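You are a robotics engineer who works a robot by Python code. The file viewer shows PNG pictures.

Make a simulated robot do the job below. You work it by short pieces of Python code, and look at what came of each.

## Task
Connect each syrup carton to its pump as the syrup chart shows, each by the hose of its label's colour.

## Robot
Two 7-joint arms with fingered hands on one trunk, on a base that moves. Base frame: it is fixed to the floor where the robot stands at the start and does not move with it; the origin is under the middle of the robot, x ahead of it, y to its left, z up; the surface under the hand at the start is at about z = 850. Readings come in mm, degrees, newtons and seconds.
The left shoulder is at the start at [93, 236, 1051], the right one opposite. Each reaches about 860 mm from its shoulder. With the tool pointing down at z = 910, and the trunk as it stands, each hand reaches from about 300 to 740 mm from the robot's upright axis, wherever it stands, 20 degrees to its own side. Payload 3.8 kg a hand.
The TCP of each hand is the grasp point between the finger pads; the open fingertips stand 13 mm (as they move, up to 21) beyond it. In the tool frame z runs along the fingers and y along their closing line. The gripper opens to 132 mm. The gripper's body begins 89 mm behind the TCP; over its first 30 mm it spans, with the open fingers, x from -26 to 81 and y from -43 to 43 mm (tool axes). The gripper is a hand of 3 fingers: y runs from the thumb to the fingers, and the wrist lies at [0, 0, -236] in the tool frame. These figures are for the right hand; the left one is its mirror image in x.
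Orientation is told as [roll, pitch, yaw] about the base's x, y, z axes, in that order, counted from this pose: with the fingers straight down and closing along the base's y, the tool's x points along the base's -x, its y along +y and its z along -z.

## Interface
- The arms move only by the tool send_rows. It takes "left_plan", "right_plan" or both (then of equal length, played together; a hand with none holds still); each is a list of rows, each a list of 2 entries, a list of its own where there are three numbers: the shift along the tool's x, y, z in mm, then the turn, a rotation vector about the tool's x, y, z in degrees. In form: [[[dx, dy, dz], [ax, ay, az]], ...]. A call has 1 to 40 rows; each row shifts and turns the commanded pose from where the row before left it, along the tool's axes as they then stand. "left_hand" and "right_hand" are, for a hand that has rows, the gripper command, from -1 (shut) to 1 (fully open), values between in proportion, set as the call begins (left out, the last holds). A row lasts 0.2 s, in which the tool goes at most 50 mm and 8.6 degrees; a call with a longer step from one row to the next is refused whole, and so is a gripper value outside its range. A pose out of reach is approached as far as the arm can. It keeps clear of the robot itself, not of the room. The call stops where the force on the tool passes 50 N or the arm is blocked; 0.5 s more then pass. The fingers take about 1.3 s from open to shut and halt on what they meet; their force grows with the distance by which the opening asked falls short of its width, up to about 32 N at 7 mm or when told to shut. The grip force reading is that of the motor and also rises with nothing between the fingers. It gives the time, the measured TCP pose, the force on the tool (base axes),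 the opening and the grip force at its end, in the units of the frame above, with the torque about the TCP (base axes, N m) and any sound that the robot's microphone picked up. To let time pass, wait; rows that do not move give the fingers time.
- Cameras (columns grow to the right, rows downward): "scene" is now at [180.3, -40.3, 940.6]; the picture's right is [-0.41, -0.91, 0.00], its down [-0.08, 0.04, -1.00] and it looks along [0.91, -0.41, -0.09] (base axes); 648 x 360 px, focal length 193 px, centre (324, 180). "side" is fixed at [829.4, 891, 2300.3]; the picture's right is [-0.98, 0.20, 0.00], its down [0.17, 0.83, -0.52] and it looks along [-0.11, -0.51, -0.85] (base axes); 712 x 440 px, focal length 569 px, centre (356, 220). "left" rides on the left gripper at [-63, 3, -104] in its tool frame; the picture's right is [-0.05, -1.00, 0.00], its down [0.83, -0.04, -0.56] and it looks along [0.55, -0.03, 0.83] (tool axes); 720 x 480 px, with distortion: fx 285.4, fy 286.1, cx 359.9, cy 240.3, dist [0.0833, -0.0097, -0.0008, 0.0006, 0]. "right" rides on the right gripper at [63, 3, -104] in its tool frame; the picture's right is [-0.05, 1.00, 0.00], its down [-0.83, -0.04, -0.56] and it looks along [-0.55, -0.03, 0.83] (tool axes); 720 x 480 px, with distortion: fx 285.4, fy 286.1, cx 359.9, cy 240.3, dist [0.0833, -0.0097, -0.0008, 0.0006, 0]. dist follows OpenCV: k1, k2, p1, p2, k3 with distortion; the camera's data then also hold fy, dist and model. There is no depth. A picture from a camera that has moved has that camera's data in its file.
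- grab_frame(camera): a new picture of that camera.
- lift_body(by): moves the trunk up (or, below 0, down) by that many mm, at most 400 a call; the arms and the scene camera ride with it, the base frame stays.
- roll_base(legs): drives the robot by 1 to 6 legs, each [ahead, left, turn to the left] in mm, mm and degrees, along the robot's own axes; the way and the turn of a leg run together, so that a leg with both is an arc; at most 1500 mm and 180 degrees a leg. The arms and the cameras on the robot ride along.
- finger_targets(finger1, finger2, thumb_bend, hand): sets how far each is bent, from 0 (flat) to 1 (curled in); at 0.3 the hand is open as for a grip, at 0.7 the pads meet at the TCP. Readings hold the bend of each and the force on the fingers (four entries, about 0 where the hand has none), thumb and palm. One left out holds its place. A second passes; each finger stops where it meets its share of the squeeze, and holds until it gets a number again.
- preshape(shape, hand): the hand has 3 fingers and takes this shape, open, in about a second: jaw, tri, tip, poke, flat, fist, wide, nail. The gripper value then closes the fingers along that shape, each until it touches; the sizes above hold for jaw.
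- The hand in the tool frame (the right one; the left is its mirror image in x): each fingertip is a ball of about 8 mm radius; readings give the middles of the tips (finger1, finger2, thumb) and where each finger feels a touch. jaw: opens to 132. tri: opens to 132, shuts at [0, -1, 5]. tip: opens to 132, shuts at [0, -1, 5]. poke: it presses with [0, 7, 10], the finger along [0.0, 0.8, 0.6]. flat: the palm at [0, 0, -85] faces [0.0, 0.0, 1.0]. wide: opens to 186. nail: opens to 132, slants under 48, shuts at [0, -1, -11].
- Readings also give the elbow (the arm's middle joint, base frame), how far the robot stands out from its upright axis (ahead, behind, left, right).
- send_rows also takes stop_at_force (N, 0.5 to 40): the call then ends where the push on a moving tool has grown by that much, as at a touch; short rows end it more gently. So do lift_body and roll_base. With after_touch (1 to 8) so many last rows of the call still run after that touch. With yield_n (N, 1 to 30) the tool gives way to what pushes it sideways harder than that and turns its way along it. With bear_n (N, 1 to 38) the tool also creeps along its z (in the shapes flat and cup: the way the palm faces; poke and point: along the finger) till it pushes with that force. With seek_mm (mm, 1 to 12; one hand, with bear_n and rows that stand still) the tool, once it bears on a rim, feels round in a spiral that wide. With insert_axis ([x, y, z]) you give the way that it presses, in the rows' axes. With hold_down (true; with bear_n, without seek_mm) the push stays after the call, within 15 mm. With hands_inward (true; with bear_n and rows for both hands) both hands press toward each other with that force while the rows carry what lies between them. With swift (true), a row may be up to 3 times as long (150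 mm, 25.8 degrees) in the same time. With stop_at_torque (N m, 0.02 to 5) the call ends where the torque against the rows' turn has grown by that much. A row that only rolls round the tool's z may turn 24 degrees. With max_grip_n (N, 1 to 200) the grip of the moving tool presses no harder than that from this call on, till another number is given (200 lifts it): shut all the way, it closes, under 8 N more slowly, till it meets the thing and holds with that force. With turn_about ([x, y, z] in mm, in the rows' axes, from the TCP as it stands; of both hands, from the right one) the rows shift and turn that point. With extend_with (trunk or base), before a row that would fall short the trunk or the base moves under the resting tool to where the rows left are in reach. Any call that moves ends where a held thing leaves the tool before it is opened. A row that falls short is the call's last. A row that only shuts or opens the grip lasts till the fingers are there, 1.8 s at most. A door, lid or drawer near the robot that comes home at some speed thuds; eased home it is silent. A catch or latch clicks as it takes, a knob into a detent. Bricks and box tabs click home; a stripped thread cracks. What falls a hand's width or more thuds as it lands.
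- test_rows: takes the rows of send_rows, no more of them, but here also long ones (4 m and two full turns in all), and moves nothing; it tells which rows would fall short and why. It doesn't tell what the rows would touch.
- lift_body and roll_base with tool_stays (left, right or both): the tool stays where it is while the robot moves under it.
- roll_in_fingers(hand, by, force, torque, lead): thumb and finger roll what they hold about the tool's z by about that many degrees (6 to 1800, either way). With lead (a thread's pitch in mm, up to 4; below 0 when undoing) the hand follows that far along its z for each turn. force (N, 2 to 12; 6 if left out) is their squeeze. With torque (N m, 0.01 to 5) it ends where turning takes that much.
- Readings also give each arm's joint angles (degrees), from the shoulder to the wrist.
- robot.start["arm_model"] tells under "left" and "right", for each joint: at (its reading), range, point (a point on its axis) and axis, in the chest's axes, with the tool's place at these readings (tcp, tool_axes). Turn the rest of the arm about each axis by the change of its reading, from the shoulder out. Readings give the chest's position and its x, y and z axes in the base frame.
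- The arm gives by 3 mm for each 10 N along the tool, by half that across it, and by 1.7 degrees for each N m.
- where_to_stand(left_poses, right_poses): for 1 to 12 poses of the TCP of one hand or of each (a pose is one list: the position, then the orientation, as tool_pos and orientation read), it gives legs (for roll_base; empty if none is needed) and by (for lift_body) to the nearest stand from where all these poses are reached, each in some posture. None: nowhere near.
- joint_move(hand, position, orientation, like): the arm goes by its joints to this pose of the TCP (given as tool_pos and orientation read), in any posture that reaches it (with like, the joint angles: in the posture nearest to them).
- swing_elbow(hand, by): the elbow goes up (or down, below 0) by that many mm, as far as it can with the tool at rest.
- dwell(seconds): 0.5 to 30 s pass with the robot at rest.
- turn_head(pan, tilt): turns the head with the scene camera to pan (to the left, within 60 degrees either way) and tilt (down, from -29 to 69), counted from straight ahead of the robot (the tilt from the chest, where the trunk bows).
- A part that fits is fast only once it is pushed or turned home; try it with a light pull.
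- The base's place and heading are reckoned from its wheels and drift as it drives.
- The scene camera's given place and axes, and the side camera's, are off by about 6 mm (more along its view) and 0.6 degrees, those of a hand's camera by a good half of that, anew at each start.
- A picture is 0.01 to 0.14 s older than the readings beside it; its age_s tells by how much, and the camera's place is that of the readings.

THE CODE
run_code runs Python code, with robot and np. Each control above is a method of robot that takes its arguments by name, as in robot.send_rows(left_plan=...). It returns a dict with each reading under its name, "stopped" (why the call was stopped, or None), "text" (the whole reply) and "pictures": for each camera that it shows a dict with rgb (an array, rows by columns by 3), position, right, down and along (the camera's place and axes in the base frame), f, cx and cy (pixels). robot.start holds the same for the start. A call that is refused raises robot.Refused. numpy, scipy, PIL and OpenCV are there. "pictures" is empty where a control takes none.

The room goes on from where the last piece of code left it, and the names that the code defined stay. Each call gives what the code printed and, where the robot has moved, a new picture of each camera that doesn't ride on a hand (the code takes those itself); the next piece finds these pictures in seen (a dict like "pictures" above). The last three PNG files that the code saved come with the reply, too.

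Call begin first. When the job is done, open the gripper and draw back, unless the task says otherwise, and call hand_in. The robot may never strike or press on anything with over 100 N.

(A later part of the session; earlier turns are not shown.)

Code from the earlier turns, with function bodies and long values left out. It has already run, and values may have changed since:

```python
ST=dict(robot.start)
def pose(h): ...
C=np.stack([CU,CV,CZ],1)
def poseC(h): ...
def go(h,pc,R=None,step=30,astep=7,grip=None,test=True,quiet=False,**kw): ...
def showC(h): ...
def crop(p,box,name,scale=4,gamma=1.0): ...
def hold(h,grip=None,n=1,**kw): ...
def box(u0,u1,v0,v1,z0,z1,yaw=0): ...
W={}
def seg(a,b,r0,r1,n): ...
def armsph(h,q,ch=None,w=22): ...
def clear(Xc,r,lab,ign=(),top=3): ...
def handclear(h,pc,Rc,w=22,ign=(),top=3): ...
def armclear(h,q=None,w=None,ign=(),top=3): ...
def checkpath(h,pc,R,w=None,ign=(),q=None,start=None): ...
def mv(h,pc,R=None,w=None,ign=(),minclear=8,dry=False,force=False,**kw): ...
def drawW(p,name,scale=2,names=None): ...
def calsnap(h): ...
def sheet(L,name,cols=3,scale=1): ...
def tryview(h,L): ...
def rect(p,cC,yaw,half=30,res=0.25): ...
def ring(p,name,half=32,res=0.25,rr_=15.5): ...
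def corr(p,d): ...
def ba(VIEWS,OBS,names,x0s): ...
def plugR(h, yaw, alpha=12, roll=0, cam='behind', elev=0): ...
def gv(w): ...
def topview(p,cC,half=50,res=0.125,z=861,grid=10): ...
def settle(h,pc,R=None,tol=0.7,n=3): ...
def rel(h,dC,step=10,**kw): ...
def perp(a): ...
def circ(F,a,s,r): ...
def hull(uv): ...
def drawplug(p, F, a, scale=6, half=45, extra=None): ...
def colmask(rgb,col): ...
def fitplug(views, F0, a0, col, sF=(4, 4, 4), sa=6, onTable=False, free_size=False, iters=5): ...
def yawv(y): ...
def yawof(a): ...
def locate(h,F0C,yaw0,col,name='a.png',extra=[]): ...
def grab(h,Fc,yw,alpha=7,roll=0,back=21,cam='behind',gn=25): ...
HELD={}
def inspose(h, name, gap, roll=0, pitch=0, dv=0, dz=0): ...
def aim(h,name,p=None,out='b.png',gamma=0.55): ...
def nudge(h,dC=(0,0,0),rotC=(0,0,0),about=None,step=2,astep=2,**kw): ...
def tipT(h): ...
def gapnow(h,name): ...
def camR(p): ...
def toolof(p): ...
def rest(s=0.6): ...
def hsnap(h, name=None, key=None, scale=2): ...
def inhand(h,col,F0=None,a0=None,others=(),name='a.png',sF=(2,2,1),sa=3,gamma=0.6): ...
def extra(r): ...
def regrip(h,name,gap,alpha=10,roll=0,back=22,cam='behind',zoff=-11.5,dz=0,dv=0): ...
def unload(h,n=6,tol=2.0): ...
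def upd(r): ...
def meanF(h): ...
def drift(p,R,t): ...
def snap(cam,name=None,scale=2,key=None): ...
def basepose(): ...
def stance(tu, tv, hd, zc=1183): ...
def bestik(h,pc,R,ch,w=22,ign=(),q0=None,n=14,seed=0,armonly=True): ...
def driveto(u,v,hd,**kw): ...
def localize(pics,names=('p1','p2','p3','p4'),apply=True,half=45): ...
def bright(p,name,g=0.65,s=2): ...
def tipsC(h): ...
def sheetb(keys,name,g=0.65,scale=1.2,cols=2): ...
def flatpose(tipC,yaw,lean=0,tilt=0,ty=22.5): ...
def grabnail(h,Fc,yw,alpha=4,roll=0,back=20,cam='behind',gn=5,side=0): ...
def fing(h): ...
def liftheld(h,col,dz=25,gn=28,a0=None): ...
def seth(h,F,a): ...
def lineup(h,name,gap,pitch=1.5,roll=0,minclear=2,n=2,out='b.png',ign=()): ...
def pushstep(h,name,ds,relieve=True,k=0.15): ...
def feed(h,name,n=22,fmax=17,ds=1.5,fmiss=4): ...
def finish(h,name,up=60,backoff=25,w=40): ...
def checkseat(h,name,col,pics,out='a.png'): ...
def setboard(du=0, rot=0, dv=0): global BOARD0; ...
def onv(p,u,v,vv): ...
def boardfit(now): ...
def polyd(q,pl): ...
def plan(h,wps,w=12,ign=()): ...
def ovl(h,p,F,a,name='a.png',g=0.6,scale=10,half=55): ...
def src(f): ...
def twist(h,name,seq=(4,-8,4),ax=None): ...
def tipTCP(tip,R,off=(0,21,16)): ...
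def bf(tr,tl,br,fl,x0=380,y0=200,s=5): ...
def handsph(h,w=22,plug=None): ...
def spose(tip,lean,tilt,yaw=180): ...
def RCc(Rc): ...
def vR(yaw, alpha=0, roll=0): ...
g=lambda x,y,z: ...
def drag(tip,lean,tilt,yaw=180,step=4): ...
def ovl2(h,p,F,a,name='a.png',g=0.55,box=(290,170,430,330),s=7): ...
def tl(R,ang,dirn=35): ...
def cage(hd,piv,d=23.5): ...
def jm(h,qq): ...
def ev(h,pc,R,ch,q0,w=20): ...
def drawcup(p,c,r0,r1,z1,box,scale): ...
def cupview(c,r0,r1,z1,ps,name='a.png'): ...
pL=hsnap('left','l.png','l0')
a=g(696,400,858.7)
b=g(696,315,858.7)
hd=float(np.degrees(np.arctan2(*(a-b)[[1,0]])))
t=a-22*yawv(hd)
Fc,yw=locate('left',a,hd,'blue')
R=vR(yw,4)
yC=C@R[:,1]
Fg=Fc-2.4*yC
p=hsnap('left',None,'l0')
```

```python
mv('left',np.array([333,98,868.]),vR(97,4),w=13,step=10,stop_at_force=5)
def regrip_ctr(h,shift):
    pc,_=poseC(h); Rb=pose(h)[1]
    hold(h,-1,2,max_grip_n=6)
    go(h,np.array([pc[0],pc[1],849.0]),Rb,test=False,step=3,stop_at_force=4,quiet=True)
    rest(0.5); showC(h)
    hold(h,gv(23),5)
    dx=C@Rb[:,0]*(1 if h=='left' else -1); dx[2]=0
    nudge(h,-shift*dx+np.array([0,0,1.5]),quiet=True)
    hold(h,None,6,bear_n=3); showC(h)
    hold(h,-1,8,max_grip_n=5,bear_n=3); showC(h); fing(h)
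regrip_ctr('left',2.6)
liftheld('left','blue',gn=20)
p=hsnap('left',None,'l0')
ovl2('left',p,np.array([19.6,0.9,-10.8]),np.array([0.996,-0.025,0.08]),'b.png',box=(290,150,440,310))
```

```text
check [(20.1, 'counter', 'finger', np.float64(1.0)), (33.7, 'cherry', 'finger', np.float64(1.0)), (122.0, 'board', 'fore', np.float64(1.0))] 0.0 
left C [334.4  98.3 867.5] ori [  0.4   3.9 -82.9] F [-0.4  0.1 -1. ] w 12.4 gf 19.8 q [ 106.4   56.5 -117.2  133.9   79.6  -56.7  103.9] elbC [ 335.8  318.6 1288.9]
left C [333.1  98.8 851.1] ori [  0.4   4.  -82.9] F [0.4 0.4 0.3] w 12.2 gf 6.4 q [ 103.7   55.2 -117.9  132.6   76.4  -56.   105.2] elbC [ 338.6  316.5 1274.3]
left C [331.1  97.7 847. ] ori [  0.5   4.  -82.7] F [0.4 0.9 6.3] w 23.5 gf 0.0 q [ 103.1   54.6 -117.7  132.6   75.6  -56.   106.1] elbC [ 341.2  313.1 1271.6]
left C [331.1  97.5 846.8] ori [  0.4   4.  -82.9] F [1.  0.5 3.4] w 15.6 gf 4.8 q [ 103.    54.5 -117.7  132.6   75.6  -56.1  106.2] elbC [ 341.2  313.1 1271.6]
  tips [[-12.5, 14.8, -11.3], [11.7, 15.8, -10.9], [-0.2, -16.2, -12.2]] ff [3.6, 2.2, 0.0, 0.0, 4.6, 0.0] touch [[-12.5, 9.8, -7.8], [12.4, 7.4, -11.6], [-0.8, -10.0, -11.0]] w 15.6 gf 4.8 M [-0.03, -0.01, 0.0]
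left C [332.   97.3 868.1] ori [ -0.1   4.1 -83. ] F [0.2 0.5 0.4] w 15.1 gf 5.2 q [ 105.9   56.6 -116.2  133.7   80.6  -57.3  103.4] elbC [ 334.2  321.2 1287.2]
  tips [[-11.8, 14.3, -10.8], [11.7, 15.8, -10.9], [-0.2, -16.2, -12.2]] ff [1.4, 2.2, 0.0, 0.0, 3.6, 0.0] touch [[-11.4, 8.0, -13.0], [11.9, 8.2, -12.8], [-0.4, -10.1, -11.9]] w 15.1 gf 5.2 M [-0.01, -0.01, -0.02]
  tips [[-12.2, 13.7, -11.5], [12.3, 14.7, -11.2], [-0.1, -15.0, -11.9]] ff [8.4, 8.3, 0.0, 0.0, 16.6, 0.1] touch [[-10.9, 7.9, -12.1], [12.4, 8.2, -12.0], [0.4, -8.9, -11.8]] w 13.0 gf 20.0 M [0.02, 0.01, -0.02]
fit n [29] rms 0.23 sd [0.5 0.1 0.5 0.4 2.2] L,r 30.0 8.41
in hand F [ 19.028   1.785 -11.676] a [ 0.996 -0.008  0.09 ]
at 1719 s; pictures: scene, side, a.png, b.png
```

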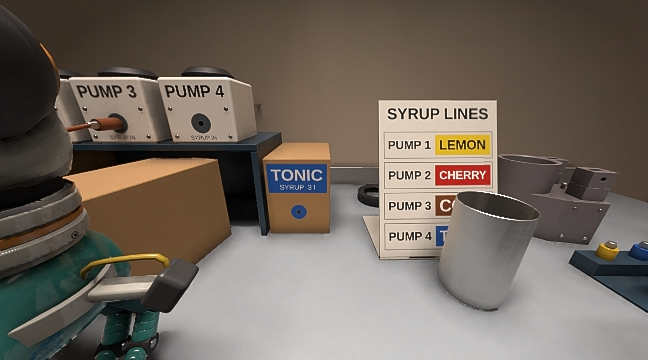

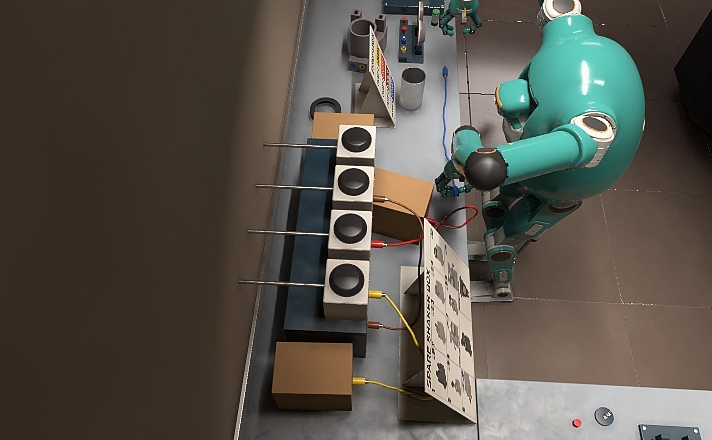

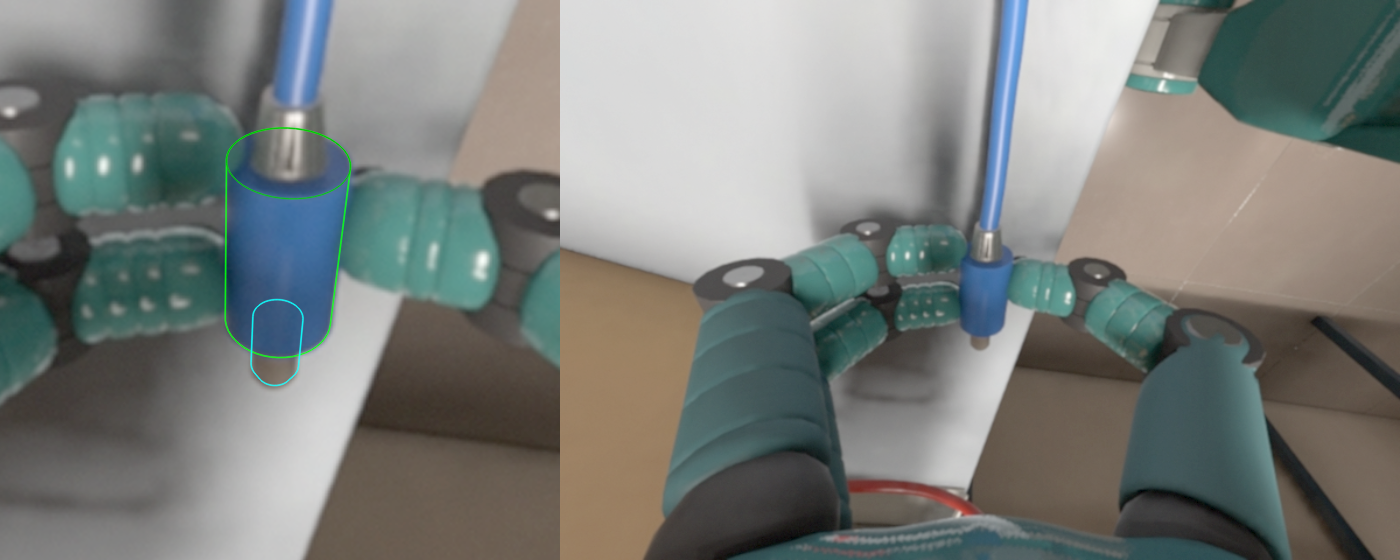

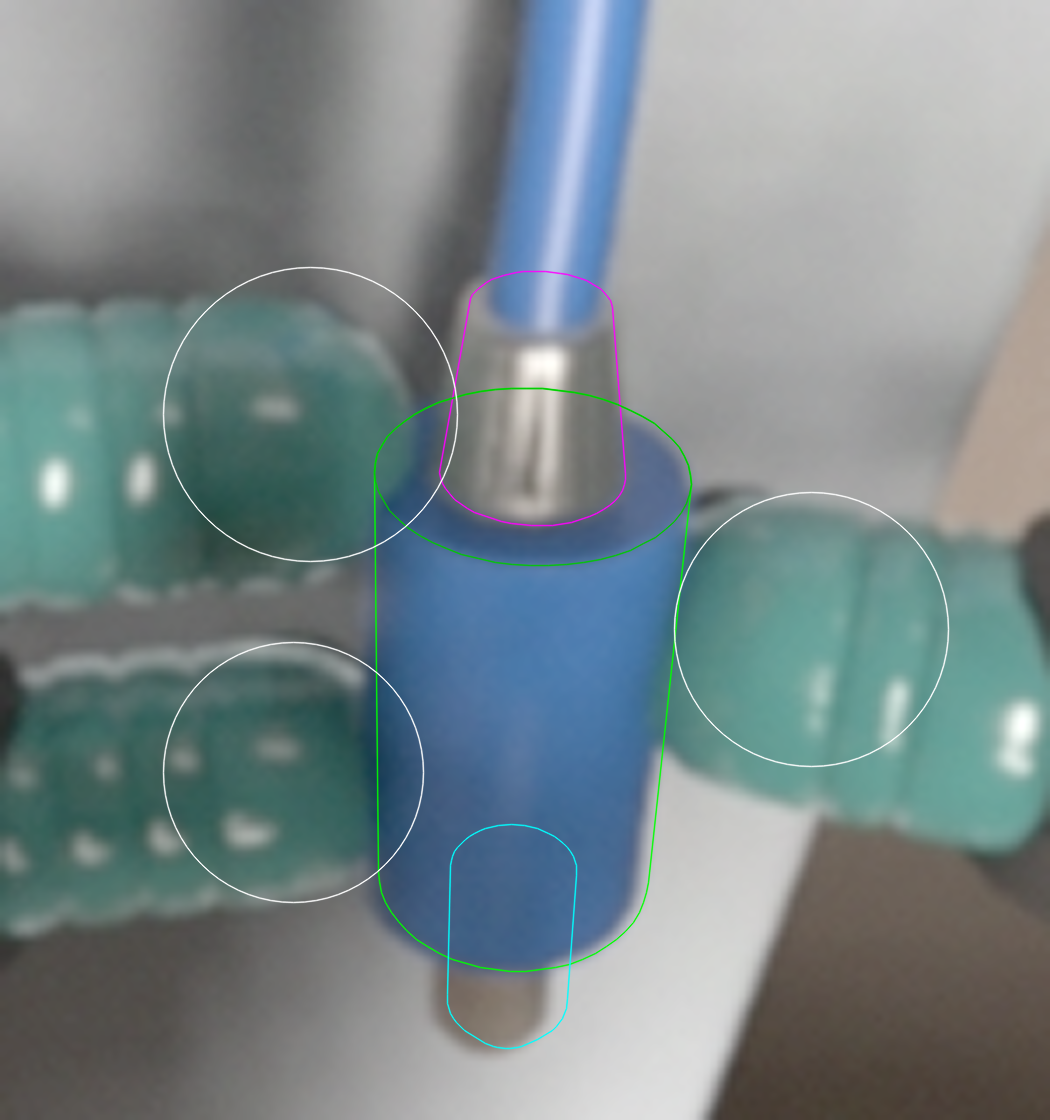

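```python
seth('left',np.array([19.3,1.8,-11.3]),np.array([0.996,-0.005,0.085]))
pR=hsnap('right',None,'r0'); p=pR
m=colmask(pR['rgb'],'blue') if True else None
a=np.array([337,-447,858.7])
mv('right',np.array([334,-425,905.]),plugR('right',-90,4),w=28,step=15,stop_at_force=6)
rest(0.5)
pR=hsnap('right','l.png','r0'); p=pR
```

```text
check [(24.7, 'stuffR', 'finger', np.float64(1.0)), (57.1, 'counter', 'finger', np.float64(1.0)), (82.8, 'cup', 'cam', np.float64(1.0))] 0.0 
right C [ 331.8 -423.1  911.8] ori [  0.8  -4.  -90. ] F [ 0.7  0.4 -0.3] w 28.2 gf 0.0 q [ 78.2  97.7 -87.7 136.5  83.2 -70.1  57.3] elbC [ 152.5 -617.4 1261.9]
at 1725 s; pictures: scene, side, l.png
```

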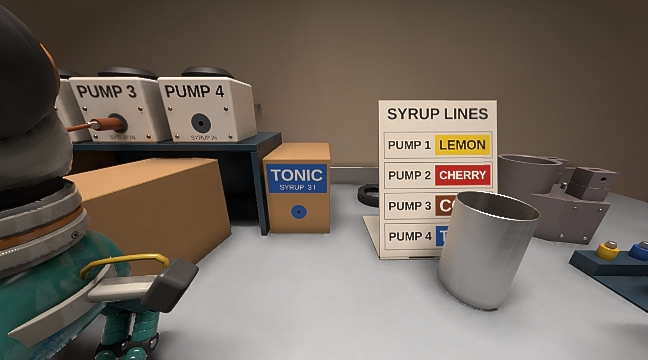

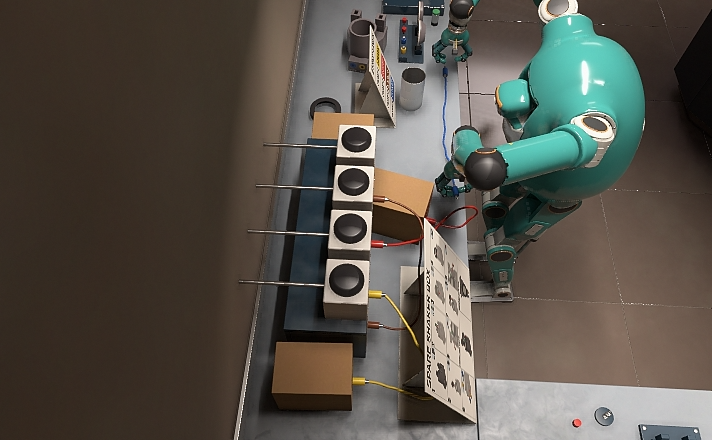

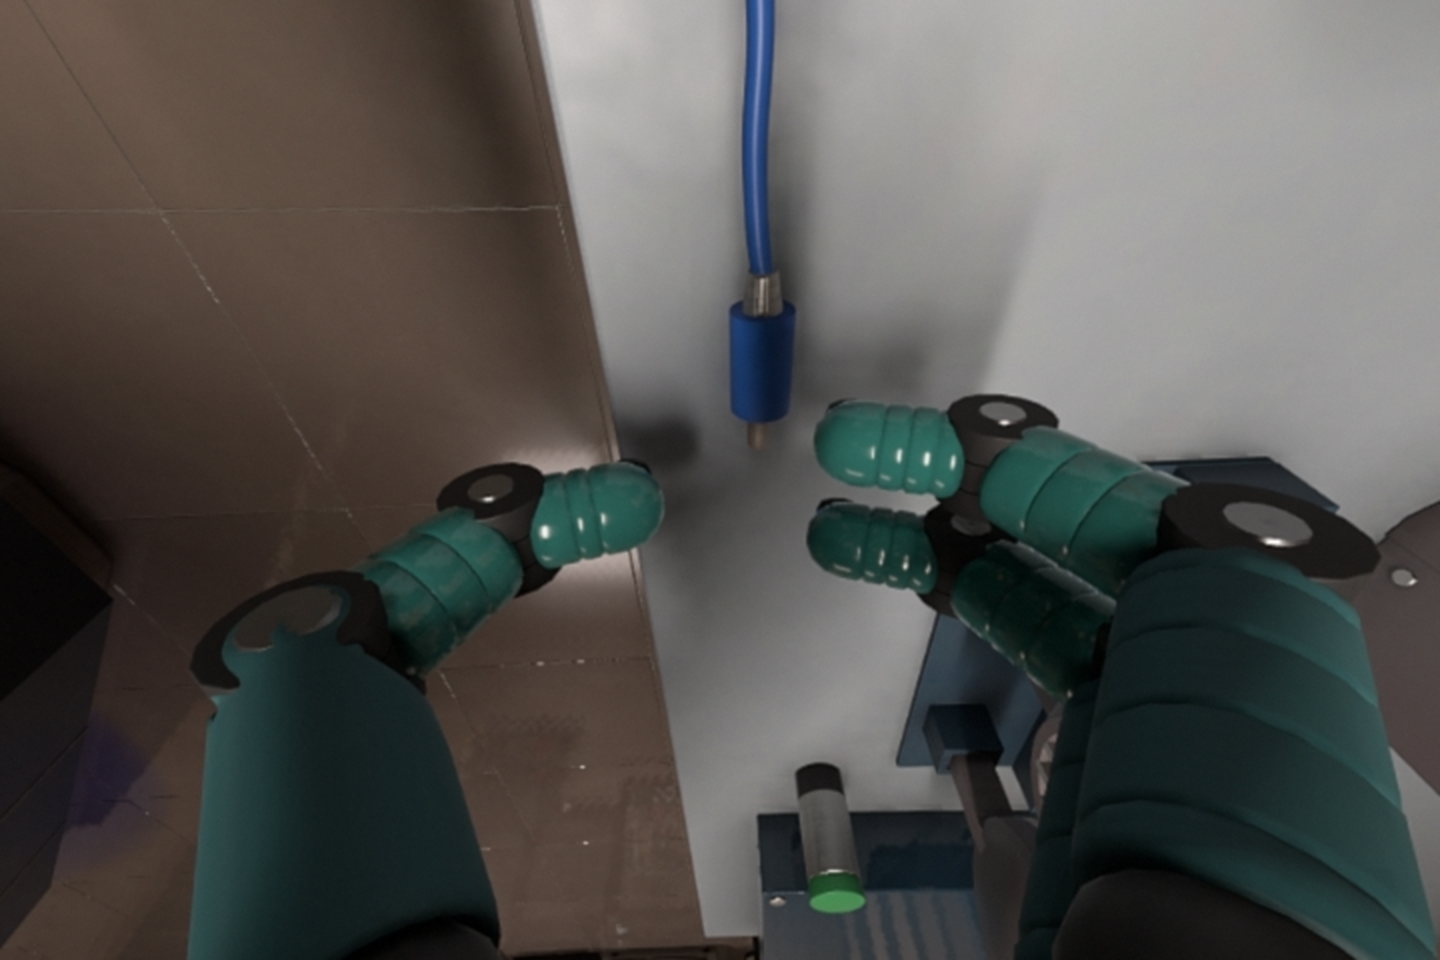

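```python
a=g(760,412,858.7); print(a)
Fc,yw=locate('right',a,-90,'blue')
grabnail('right',Fc,yw,4,back=20)
liftheld('right','blue',gn=20)
p=hsnap('right',None,'r0')
ovl2('right',p,np.array([-21,-2.5,-11.]),np.array([-0.995,-0.07,0.07]),'b.png',box=(295,160,445,320))
```

```text
[ 341.3 -441.5  858.7]
fit n [48] rms 0.28 sd [0.1 0.2 0.1 0.4 0.2] L,r 29.98 8.58
plug front [ 341.9 -438.1  858.7] yaw -91.6
right C [ 340.2 -422.2  858.1] ori [  0.2  -4.  -92. ] F [-0.4  0.5 -0.5] w 28.2 gf 0.0 q [ 74.7  91.1 -93.1 131.7  76.2 -65.2  62. ] elbC [ 181.9 -611.2 1240. ]
right C [ 343.4 -418.3  846.7] ori [ -0.3  -4.  -91.5] F [ 0.1 -0.1  3.3] w 28.5 gf 0.0 q [ 73.6  89.3 -93.5 130.4  75.1 -64.6  62.2] elbC [ 189.7 -611.  1233. ]
  tips [[11.2, 22.5, -11.9], [-12.0, 22.3, -11.2], [0.3, -23.6, -12.5]] ff [2.9, 0.0, 0.0, 0.1, 0.0, 0.1] touch [[15.9, 16.8, -4.1], None, None] w 28.5 gf 0.0 M [0.07, -0.03, -0.03]
right C [ 343.2 -418.8  846.2] ori [  0.   -3.9 -91.5] F [-0.3 -0.1  2.1] w 13.3 gf 5.2 q [ 73.4  89.3 -93.5 130.4  75.  -64.4  62.1] elbC [ 188.5 -610.5 1233.2]
  tips [[11.3, 12.8, -12.4], [-11.8, 12.7, -10.6], [-0.2, -16.3, -11.8]] ff [4.0, 2.2, 0.0, 0.0, 4.3, 0.1] touch [[12.6, 9.3, -6.1], [-10.6, 7.3, -11.5], [-0.2, -9.6, -12.0]] w 13.3 gf 5.2 M [0.06, -0.02, 0.02]
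right C [ 341.8 -419.2  869.1] ori [ -0.2  -4.  -91.5] F [-0.5  0.4  0. ] w 12.4 gf 3.5 q [ 75.5  91.6 -91.7 132.   78.5 -66.8  60.8] elbC [ 183.3 -612.2 1246.7]
  tips [[12.5, 12.5, -11.3], [-11.8, 12.7, -10.6], [-0.2, -16.3, -11.8]] ff [1.2, 2.1, 0.0, 0.0, 3.3, 0.1] touch [[7.1, 8.0, -11.2], [-11.6, 5.8, -9.8], [-1.3, -10.4, -11.9]] w 12.4 gf 3.5 M [-0.02, -0.01, -0.01]
  tips [[12.2, 12.6, -11.1], [-11.4, 11.9, -9.5], [-0.3, -15.7, -11.4]] ff [5.5, 7.7, 0.0, 0.1, 13.0, 0.0] touch [[9.4, 8.0, -12.5], [-10.7, 7.1, -10.0], [-1.0, -9.9, -12.4]] w 10.1 gf 13.9 M [-0.0, 0.01, -0.01]
fit n [27] rms 0.46 sd [0.7 0.1 0.6 0.7 2.4] L,r 30.0 8.42
in hand F [-20.606  -3.807 -13.786] a [-0.989 -0.132  0.072]
at 1740 s; pictures: scene, side, a.png, b.png
```

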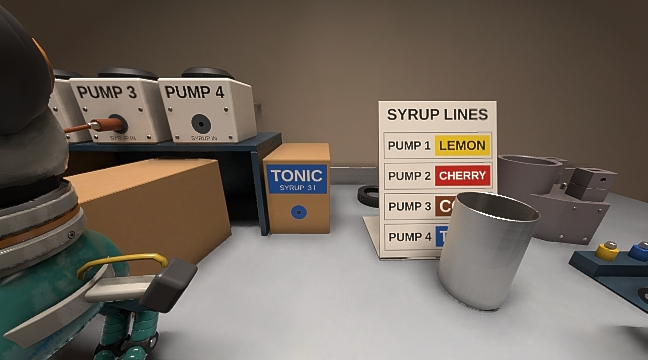

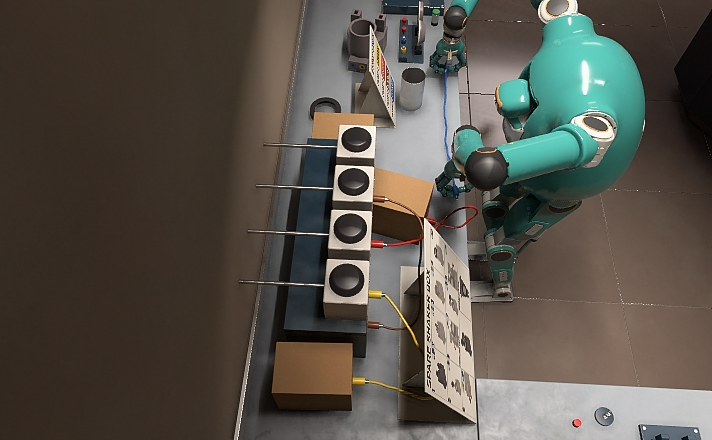

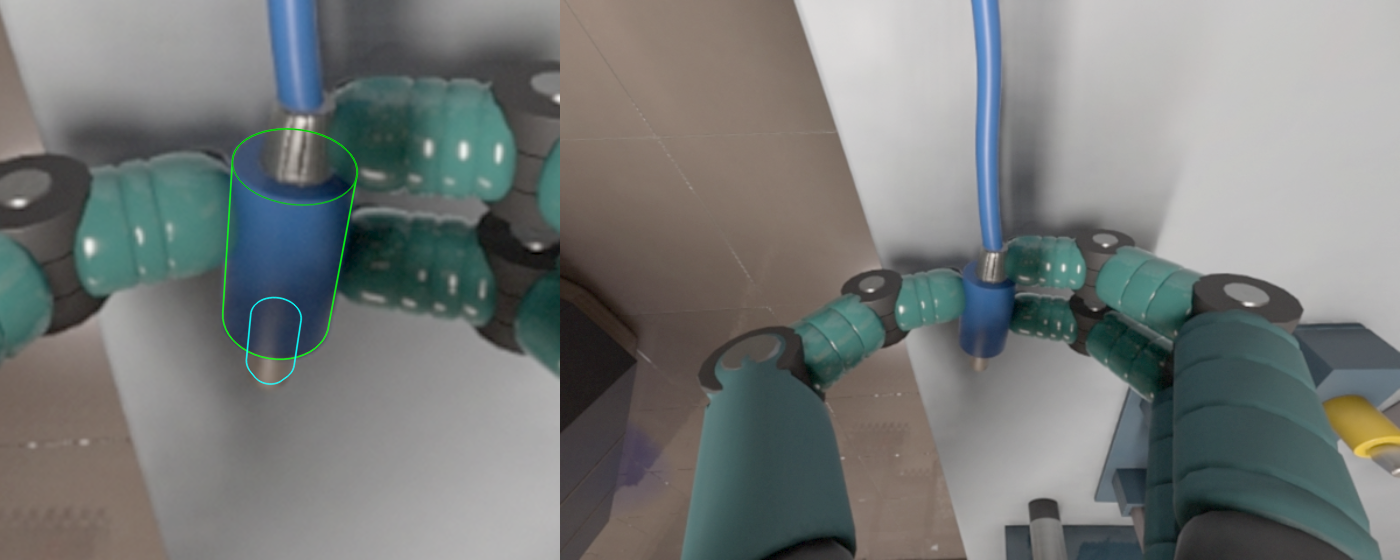

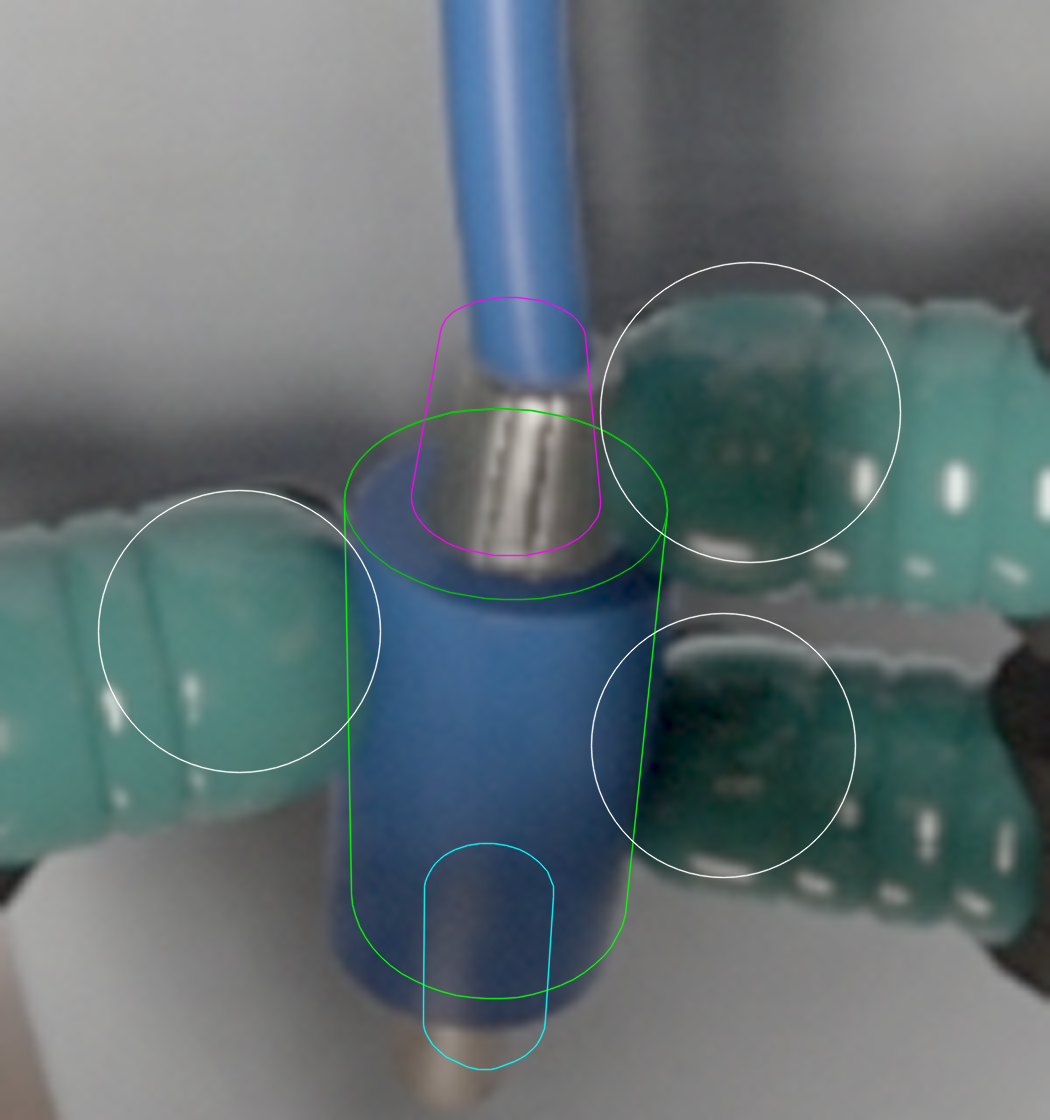

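```python
regrip_ctr('right',-2.8)
liftheld('right','blue',gn=20)
p=hsnap('right',None,'r0')
ovl2('right',p,*HELD['right'],'b.png',box=(295,160,445,320))
```

```text
right C [ 341.2 -418.7  849.7] ori [ -0.1  -4.  -91.4] F [ 0.1 -0.4 -0.5] w 9.3 gf 3.9 q [ 73.2  89.4 -92.5 130.6  75.4 -65.1  62.1] elbC [ 187.9 -610.6 1231.5]
right C [ 341.1 -420.4  847.6] ori [  0.1  -3.9 -91.6] F [ 1.  -2.2  4. ] w 23.4 gf 0.1 q [ 72.5  89.9 -92.6 130.6  74.8 -64.3  61.8] elbC [ 184.4 -612.8 1232.9]
right C [ 340.7 -420.6  846.2] ori [  0.   -3.9 -91.5] F [-0.3 -0.1  3.7] w 15.1 gf 5.1 q [ 72.4  89.9 -92.6 130.5  74.7 -64.3  61.8] elbC [ 184.4 -612.8 1232.9]
  tips [[11.5, 14.4, -11.8], [-11.4, 14.4, -10.8], [-0.8, -17.1, -13.2]] ff [4.4, 2.3, 0.1, 0.1, 4.0, 0.1] touch [[11.9, 10.9, -7.7], [-9.9, 7.7, -10.1], [-0.1, -10.0, -13.1]] w 15.1 gf 5.1 M [0.06, -0.02, 0.01]
right C [ 339.8 -420.9  869.3] ori [ -0.1  -3.9 -91.5] F [0.1 0.7 0. ] w 14.7 gf 4.6 q [ 74.6  92.3 -90.8 132.3  78.3 -66.8  60.4] elbC [ 175.3 -616.6 1245.8]
  tips [[12.4, 14.7, -10.6], [-11.4, 14.4, -10.8], [-0.8, -17.1, -13.2]] ff [1.4, 2.2, 0.0, 0.0, 3.5, 0.1] touch [[11.2, 8.1, -10.7], [-10.9, 8.3, -9.8], [0.6, -10.0, -12.4]] w 14.7 gf 4.6 M [-0.01, -0.01, -0.02]
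  tips [[11.5, 14.4, -12.5], [-11.4, 14.4, -10.8], [-1.2, -15.3, -11.5]] ff [8.8, 8.7, 0.1, 0.0, 17.6, 0.0] touch [[11.2, 7.7, -12.1], [-10.9, 8.2, -10.7], [-0.1, -8.4, -12.2]] w 12.7 gf 20.1 M [0.01, 0.02, 0.01]
fit n [23] rms 0.25 sd [0.8 0.1 0.7 0.5 2.3] L,r 30.0 8.45
in hand F [-17.894  -0.999 -13.333] a [-0.998 -0.003  0.067]
at 1753 s; pictures: scene, side, a.png, b.png
```

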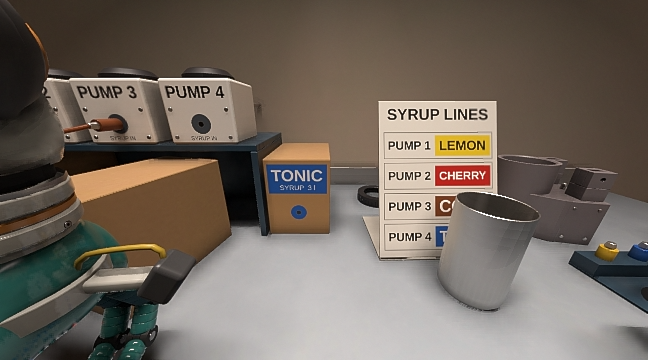

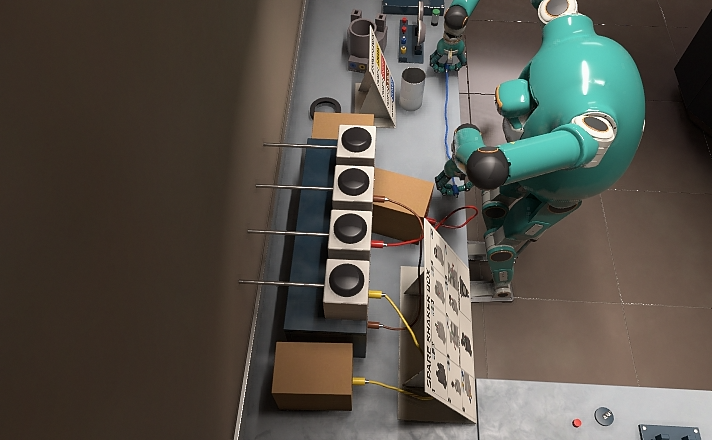

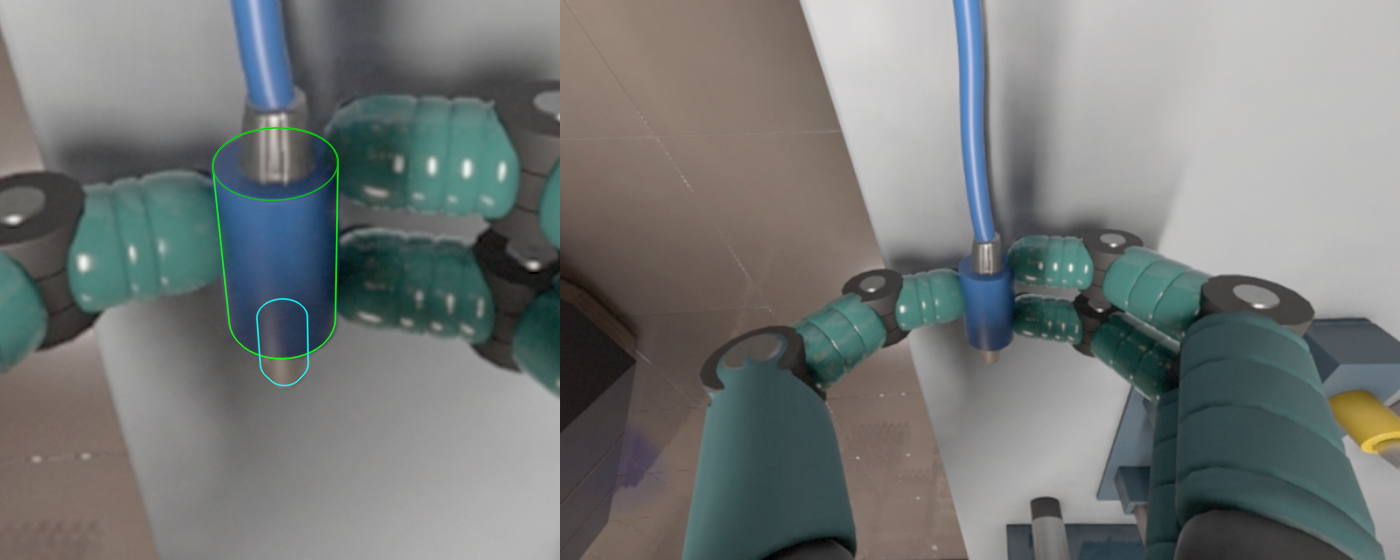

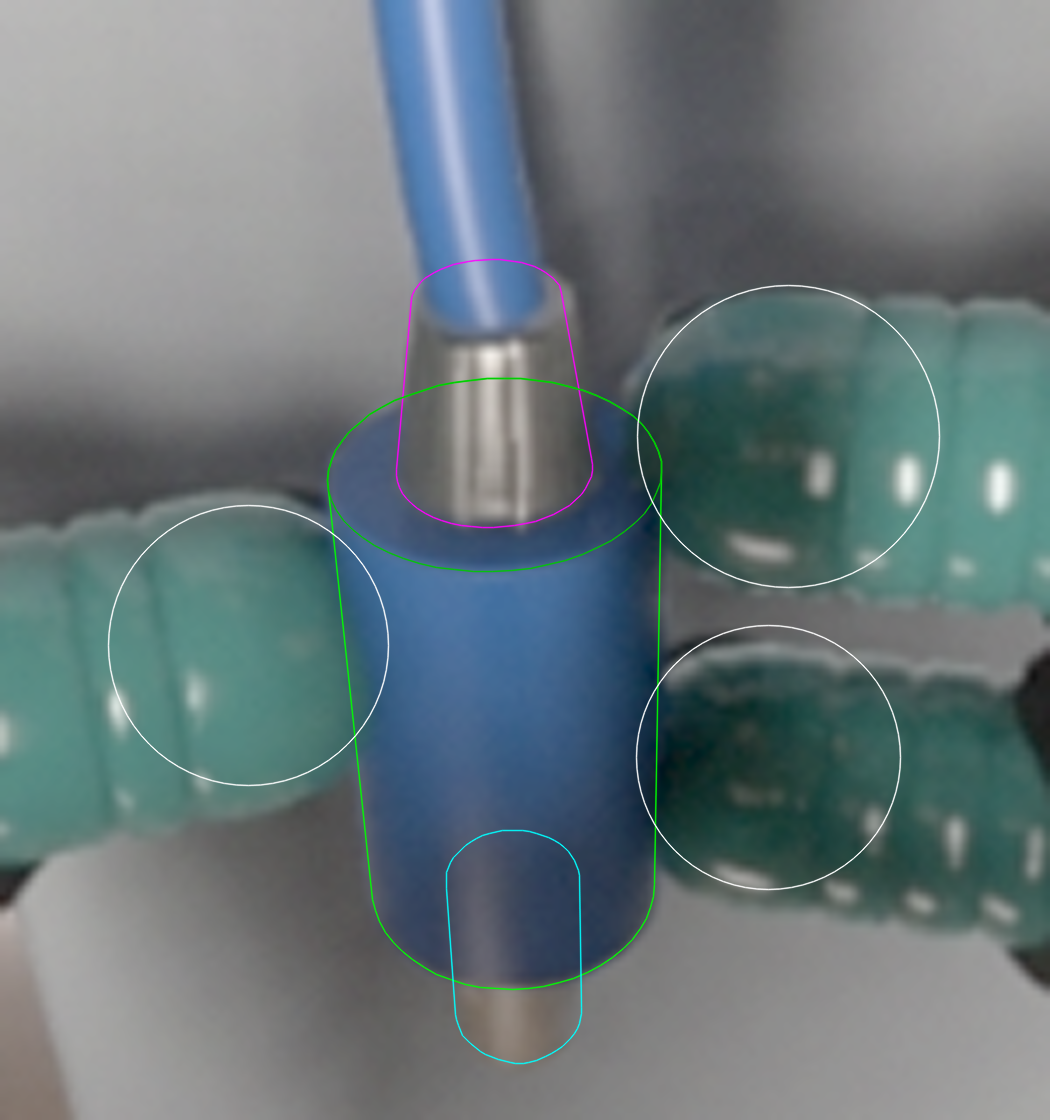

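```python
seth('right',np.array([-19.4,-1.1,-11.7]),np.array([-0.998,-0.003,0.067]))
def ferr(h):
    p,R=poseC(h); F,a=HELD[h]; return p+R@(F-41*a)
def step2(h,pc,hd):
    mv(h,np.array(pc,float),plugR(h,hd,4),w=13,step=14,stop_at_force=6,quiet=True)
    print(h,np.round(poseC(h)[0]),'dist',round(np.linalg.norm(ferr('left')-ferr('right'))),ST['stopped'],ST['left_grip_width'],ST['right_grip_width'])
print(np.linalg.norm(ferr('left')-ferr('right')))
step2('right',(336,-395,900),-85)
step2('left',(333,88,960),85)
step2('right',(332,-365,1010),-82)
step2('left',(365,95,1065),65)
rest(0.5); fing('left'); fing('right')
d=snap('side',None,2,'d1'); crop(d,(340,20,560,260),'b.png',scale=4)
```

```text
472.3954683145003
right [ 336. -396.  902.] dist 449 None 12.2 12.7
left [334.  88. 965.] dist 444 None 12.7 12.6
right [ 334. -364. 1008.] dist 410 None 12.7 12.6
left [ 365.   95. 1064.] dist 420 None 11.7 12.6
  tips [[-12.6, 13.2, -11.0], [12.3, 13.2, -9.6], [-0.1, -15.0, -11.9]] ff [8.5, 8.7, 0.0, 0.1, 17.2, 0.1] touch [[-11.5, 7.7, -12.1], [10.8, 7.2, -11.0], [-0.2, -10.5, -11.9]] w 11.7 gf 19.8 M [0.02, -0.0, 0.0]
  tips [[12.5, 12.8, -11.9], [-11.4, 14.4, -10.8], [-1.2, -15.3, -11.5]] ff [9.7, 8.2, 0.1, 0.0, 18.0, 0.0] touch [[10.9, 7.9, -12.3], [-12.2, 8.0, -10.9], [0.1, -8.6, -11.9]] w 12.6 gf 20.7 M [0.02, 0.01, -0.01]
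at 1771 s; pictures: scene, side, b.png
```

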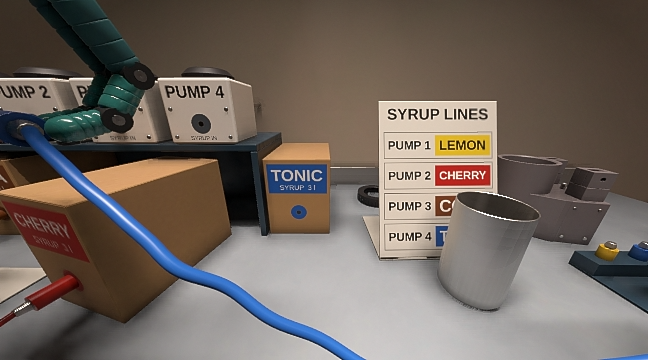

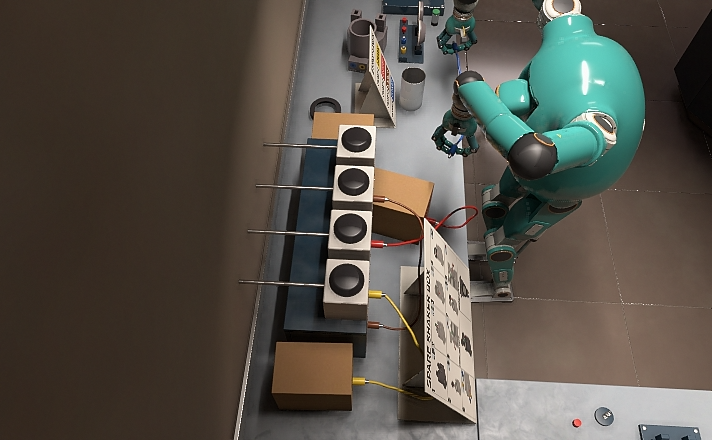

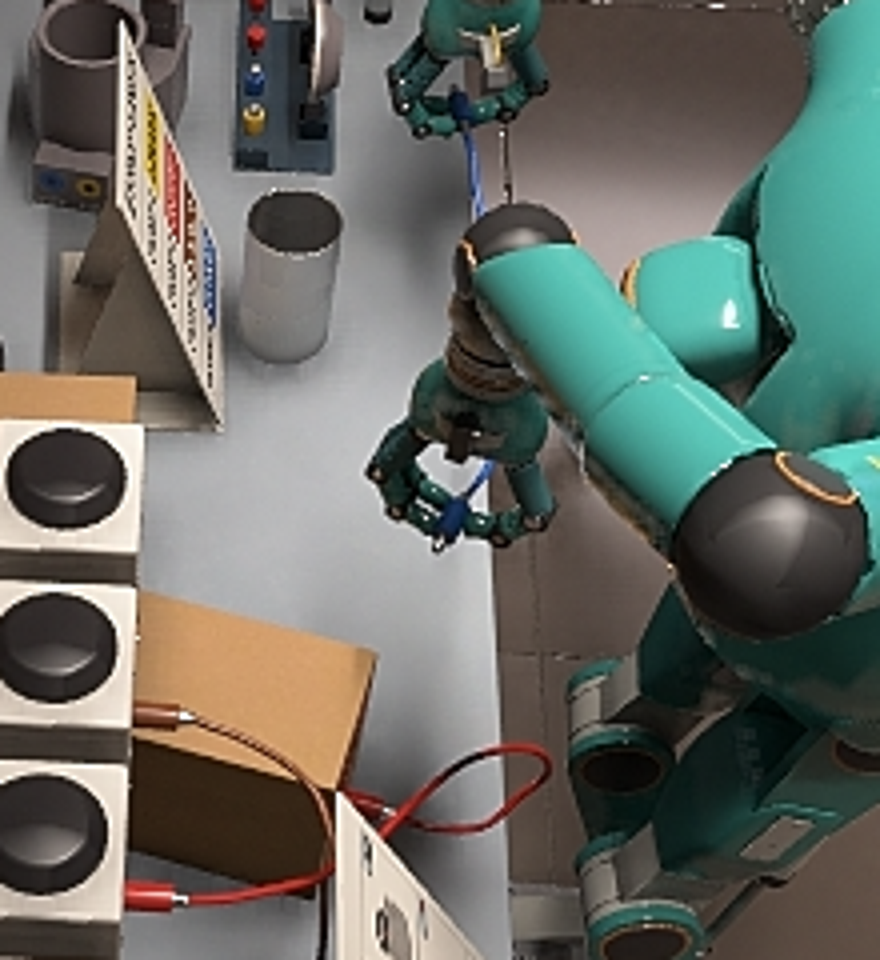

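```python
step2('right',(350,-250,1020),-60)
step2('left',(430,110,1085),35)
step2('right',(400,-140,1010),-25)
step2('left',(490,119,1070),5)
rest(0.5); fing('left'); fing('right')
d=snap('side',None,2,'d1'); crop(d,(340,20,560,260),'b.png',scale=4)
pL=hsnap('left','l.png','l0')
```

```text
right [ 350. -250. 1023.] dist 308 None 11.7 12.6
left [ 430.  111. 1086.] dist 343 None 11.8 12.6
right [ 399. -143. 1008.] dist 246 None 11.8 12.6
left [ 491.  118. 1067.] dist 271 None 11.8 12.6
  tips [[-12.6, 13.2, -11.0], [12.0, 13.0, -11.0], [-0.1, -15.0, -11.9]] ff [9.3, 8.7, 0.1, 0.0, 18.0, 0.0] touch [[-11.5, 7.8, -11.8], [11.8, 7.7, -10.5], [0.8, -10.7, -12.3]] w 11.8 gf 19.6 M [-0.01, -0.03, 0.01]
  tips [[12.5, 12.8, -11.9], [-11.4, 14.4, -10.8], [-1.2, -15.3, -11.5]] ff [10.0, 8.1, 0.0, 0.1, 18.1, 0.1] touch [[10.3, 8.6, -11.9], [-12.4, 8.1, -10.7], [-0.7, -9.2, -11.6]] w 12.6 gf 19.7 M [-0.03, 0.01, 0.05]
at 1788 s; pictures: scene, side, b.png, l.png
```

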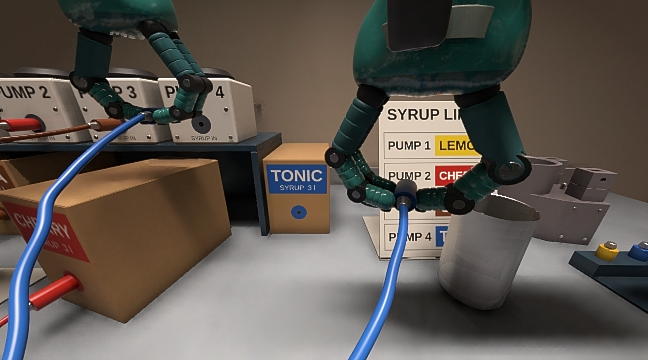

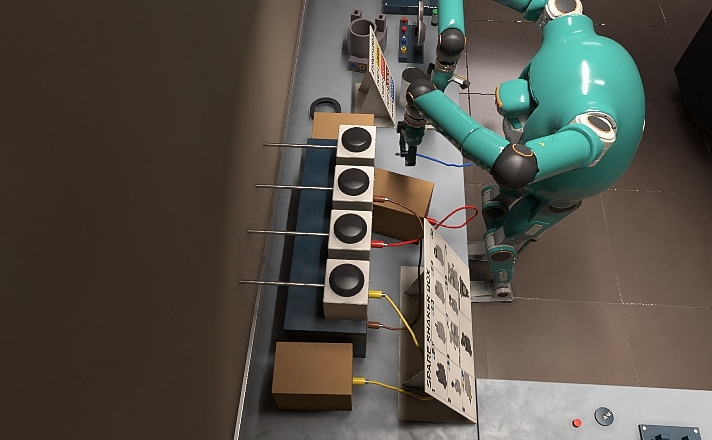

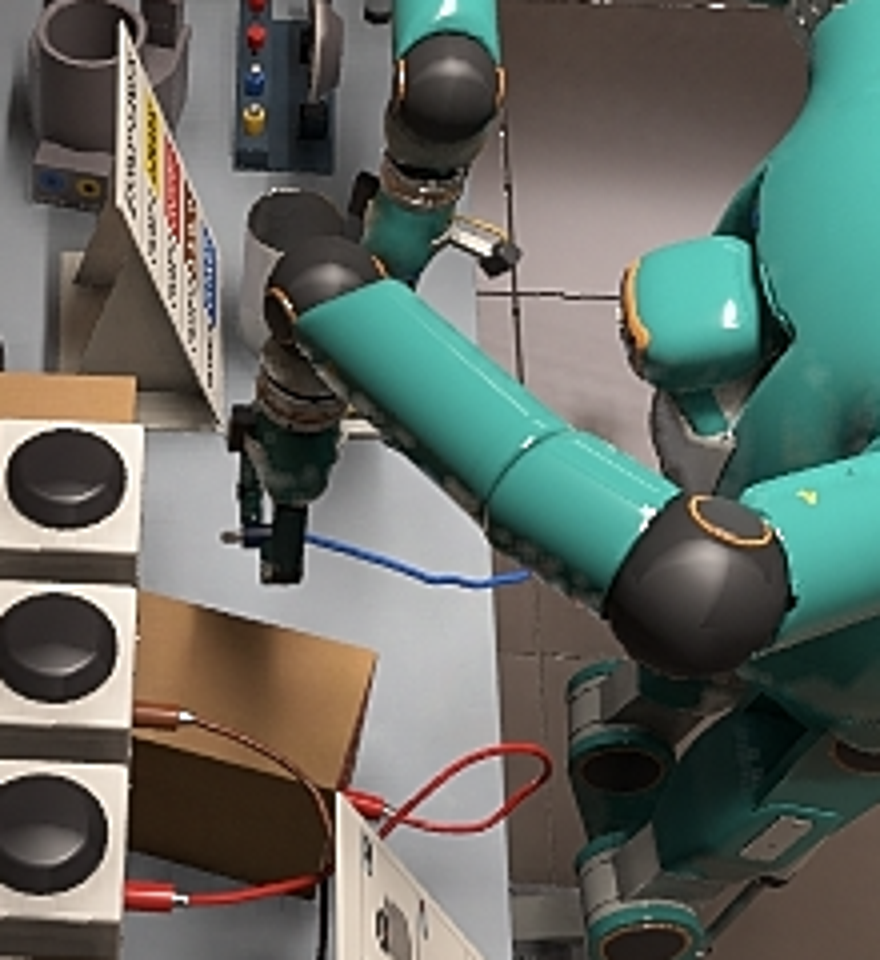

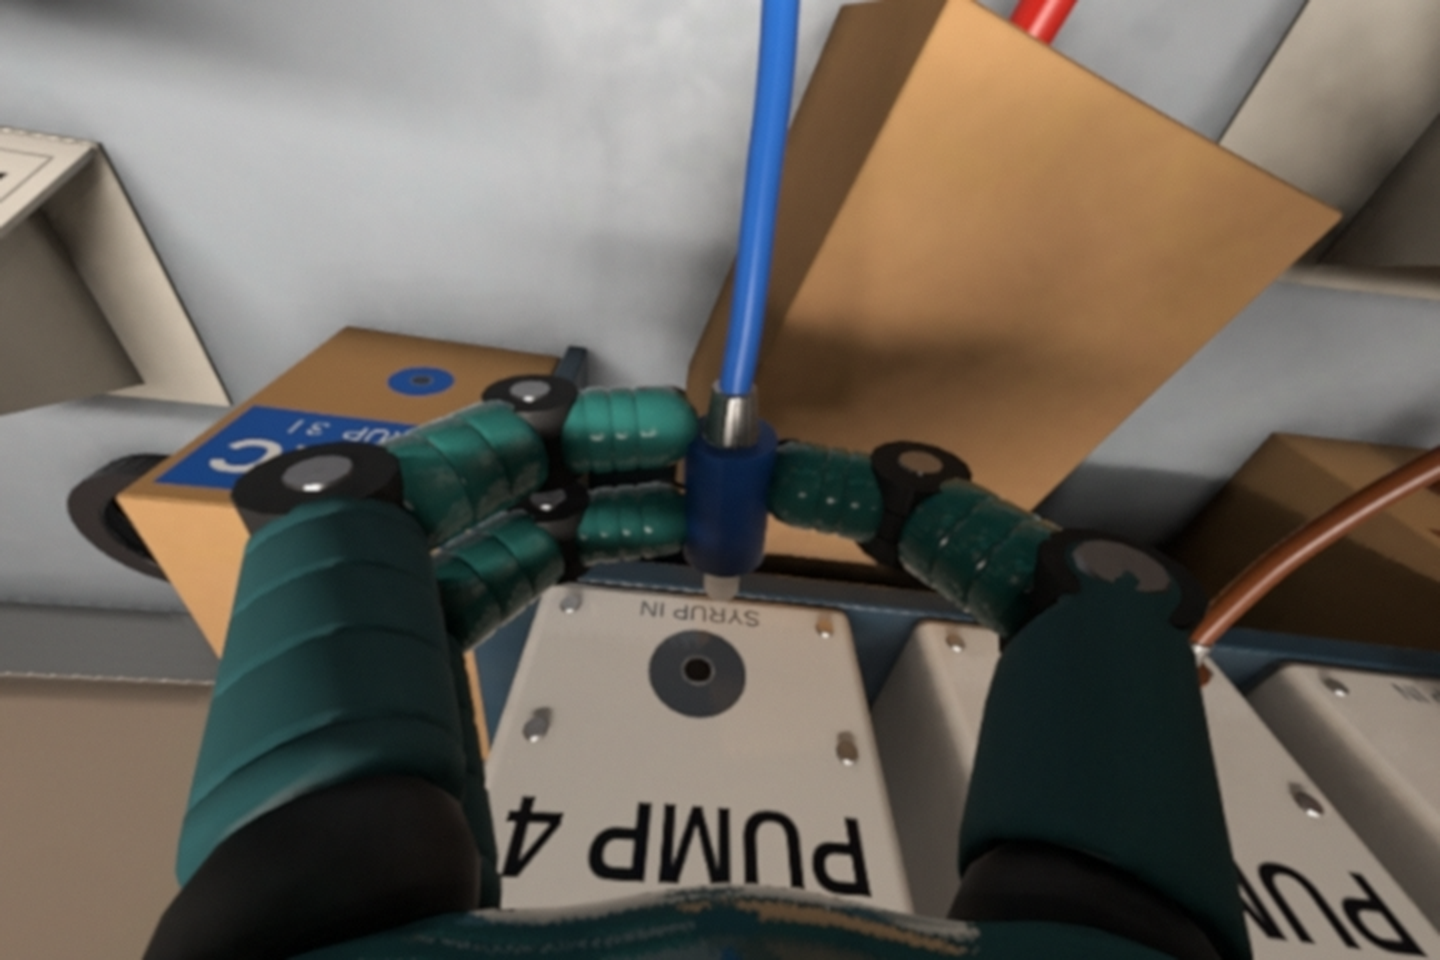

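```python
step2('right',(440,-110,970),-5)
rest(0.5)
pL=hsnap('left',None,'l0'); pR=hsnap('right','l.png','r0')
localize([pL,pR],names=('p4','tonic'))
pi,Ri=inspose('left','p4',36,0,1.0)
mv('left',pi,Ri,w=12,step=10,stop_at_force=6)
rest(0.5)
pL=hsnap('left',None,'l0'); r=ring(pL,'p4'); print(r['X'],r['r'],r['inl'])
ovl2('left',pL,*HELD['left'],'a.png',box=(290,170,440,320))
```

```text
right [ 441. -111.  969.] dist 250 None 11.7 12.6
localize [('left', 'p4', np.float64(15.1)), ('left', 'tonic', np.float64(14.8))] corr [-0.54, -0.09, 0.07] sd [2.69, 0.52, 0.48] res [-0.1 -0.1  0.1 -0. ]
base [ 40.1 -74.1   0.1]
  check [(33.9, 'pump4', 'finger', np.float64(1.0)), (44.0, 'shelftop', 'finger', np.float64(1.0)), (49.1, 'cherry', 'thumb', np.float64(1.0))] 0.0 
left C [ 521.8  120.3 1051.8] ori [   0.2    5.9 -179.9] F [0.3 0.8 0.1] w 11.5 gf 20.3 q [111.5  64.8 -95.5 100.3 106.5 -76.6 -35.2] elbC [ 302.1  340.4 1327.5]
[ 576.7  119.3 1065.1] 15.125466207358585 1.0
at 1795 s; pictures: scene, side, l.png, a.png
```

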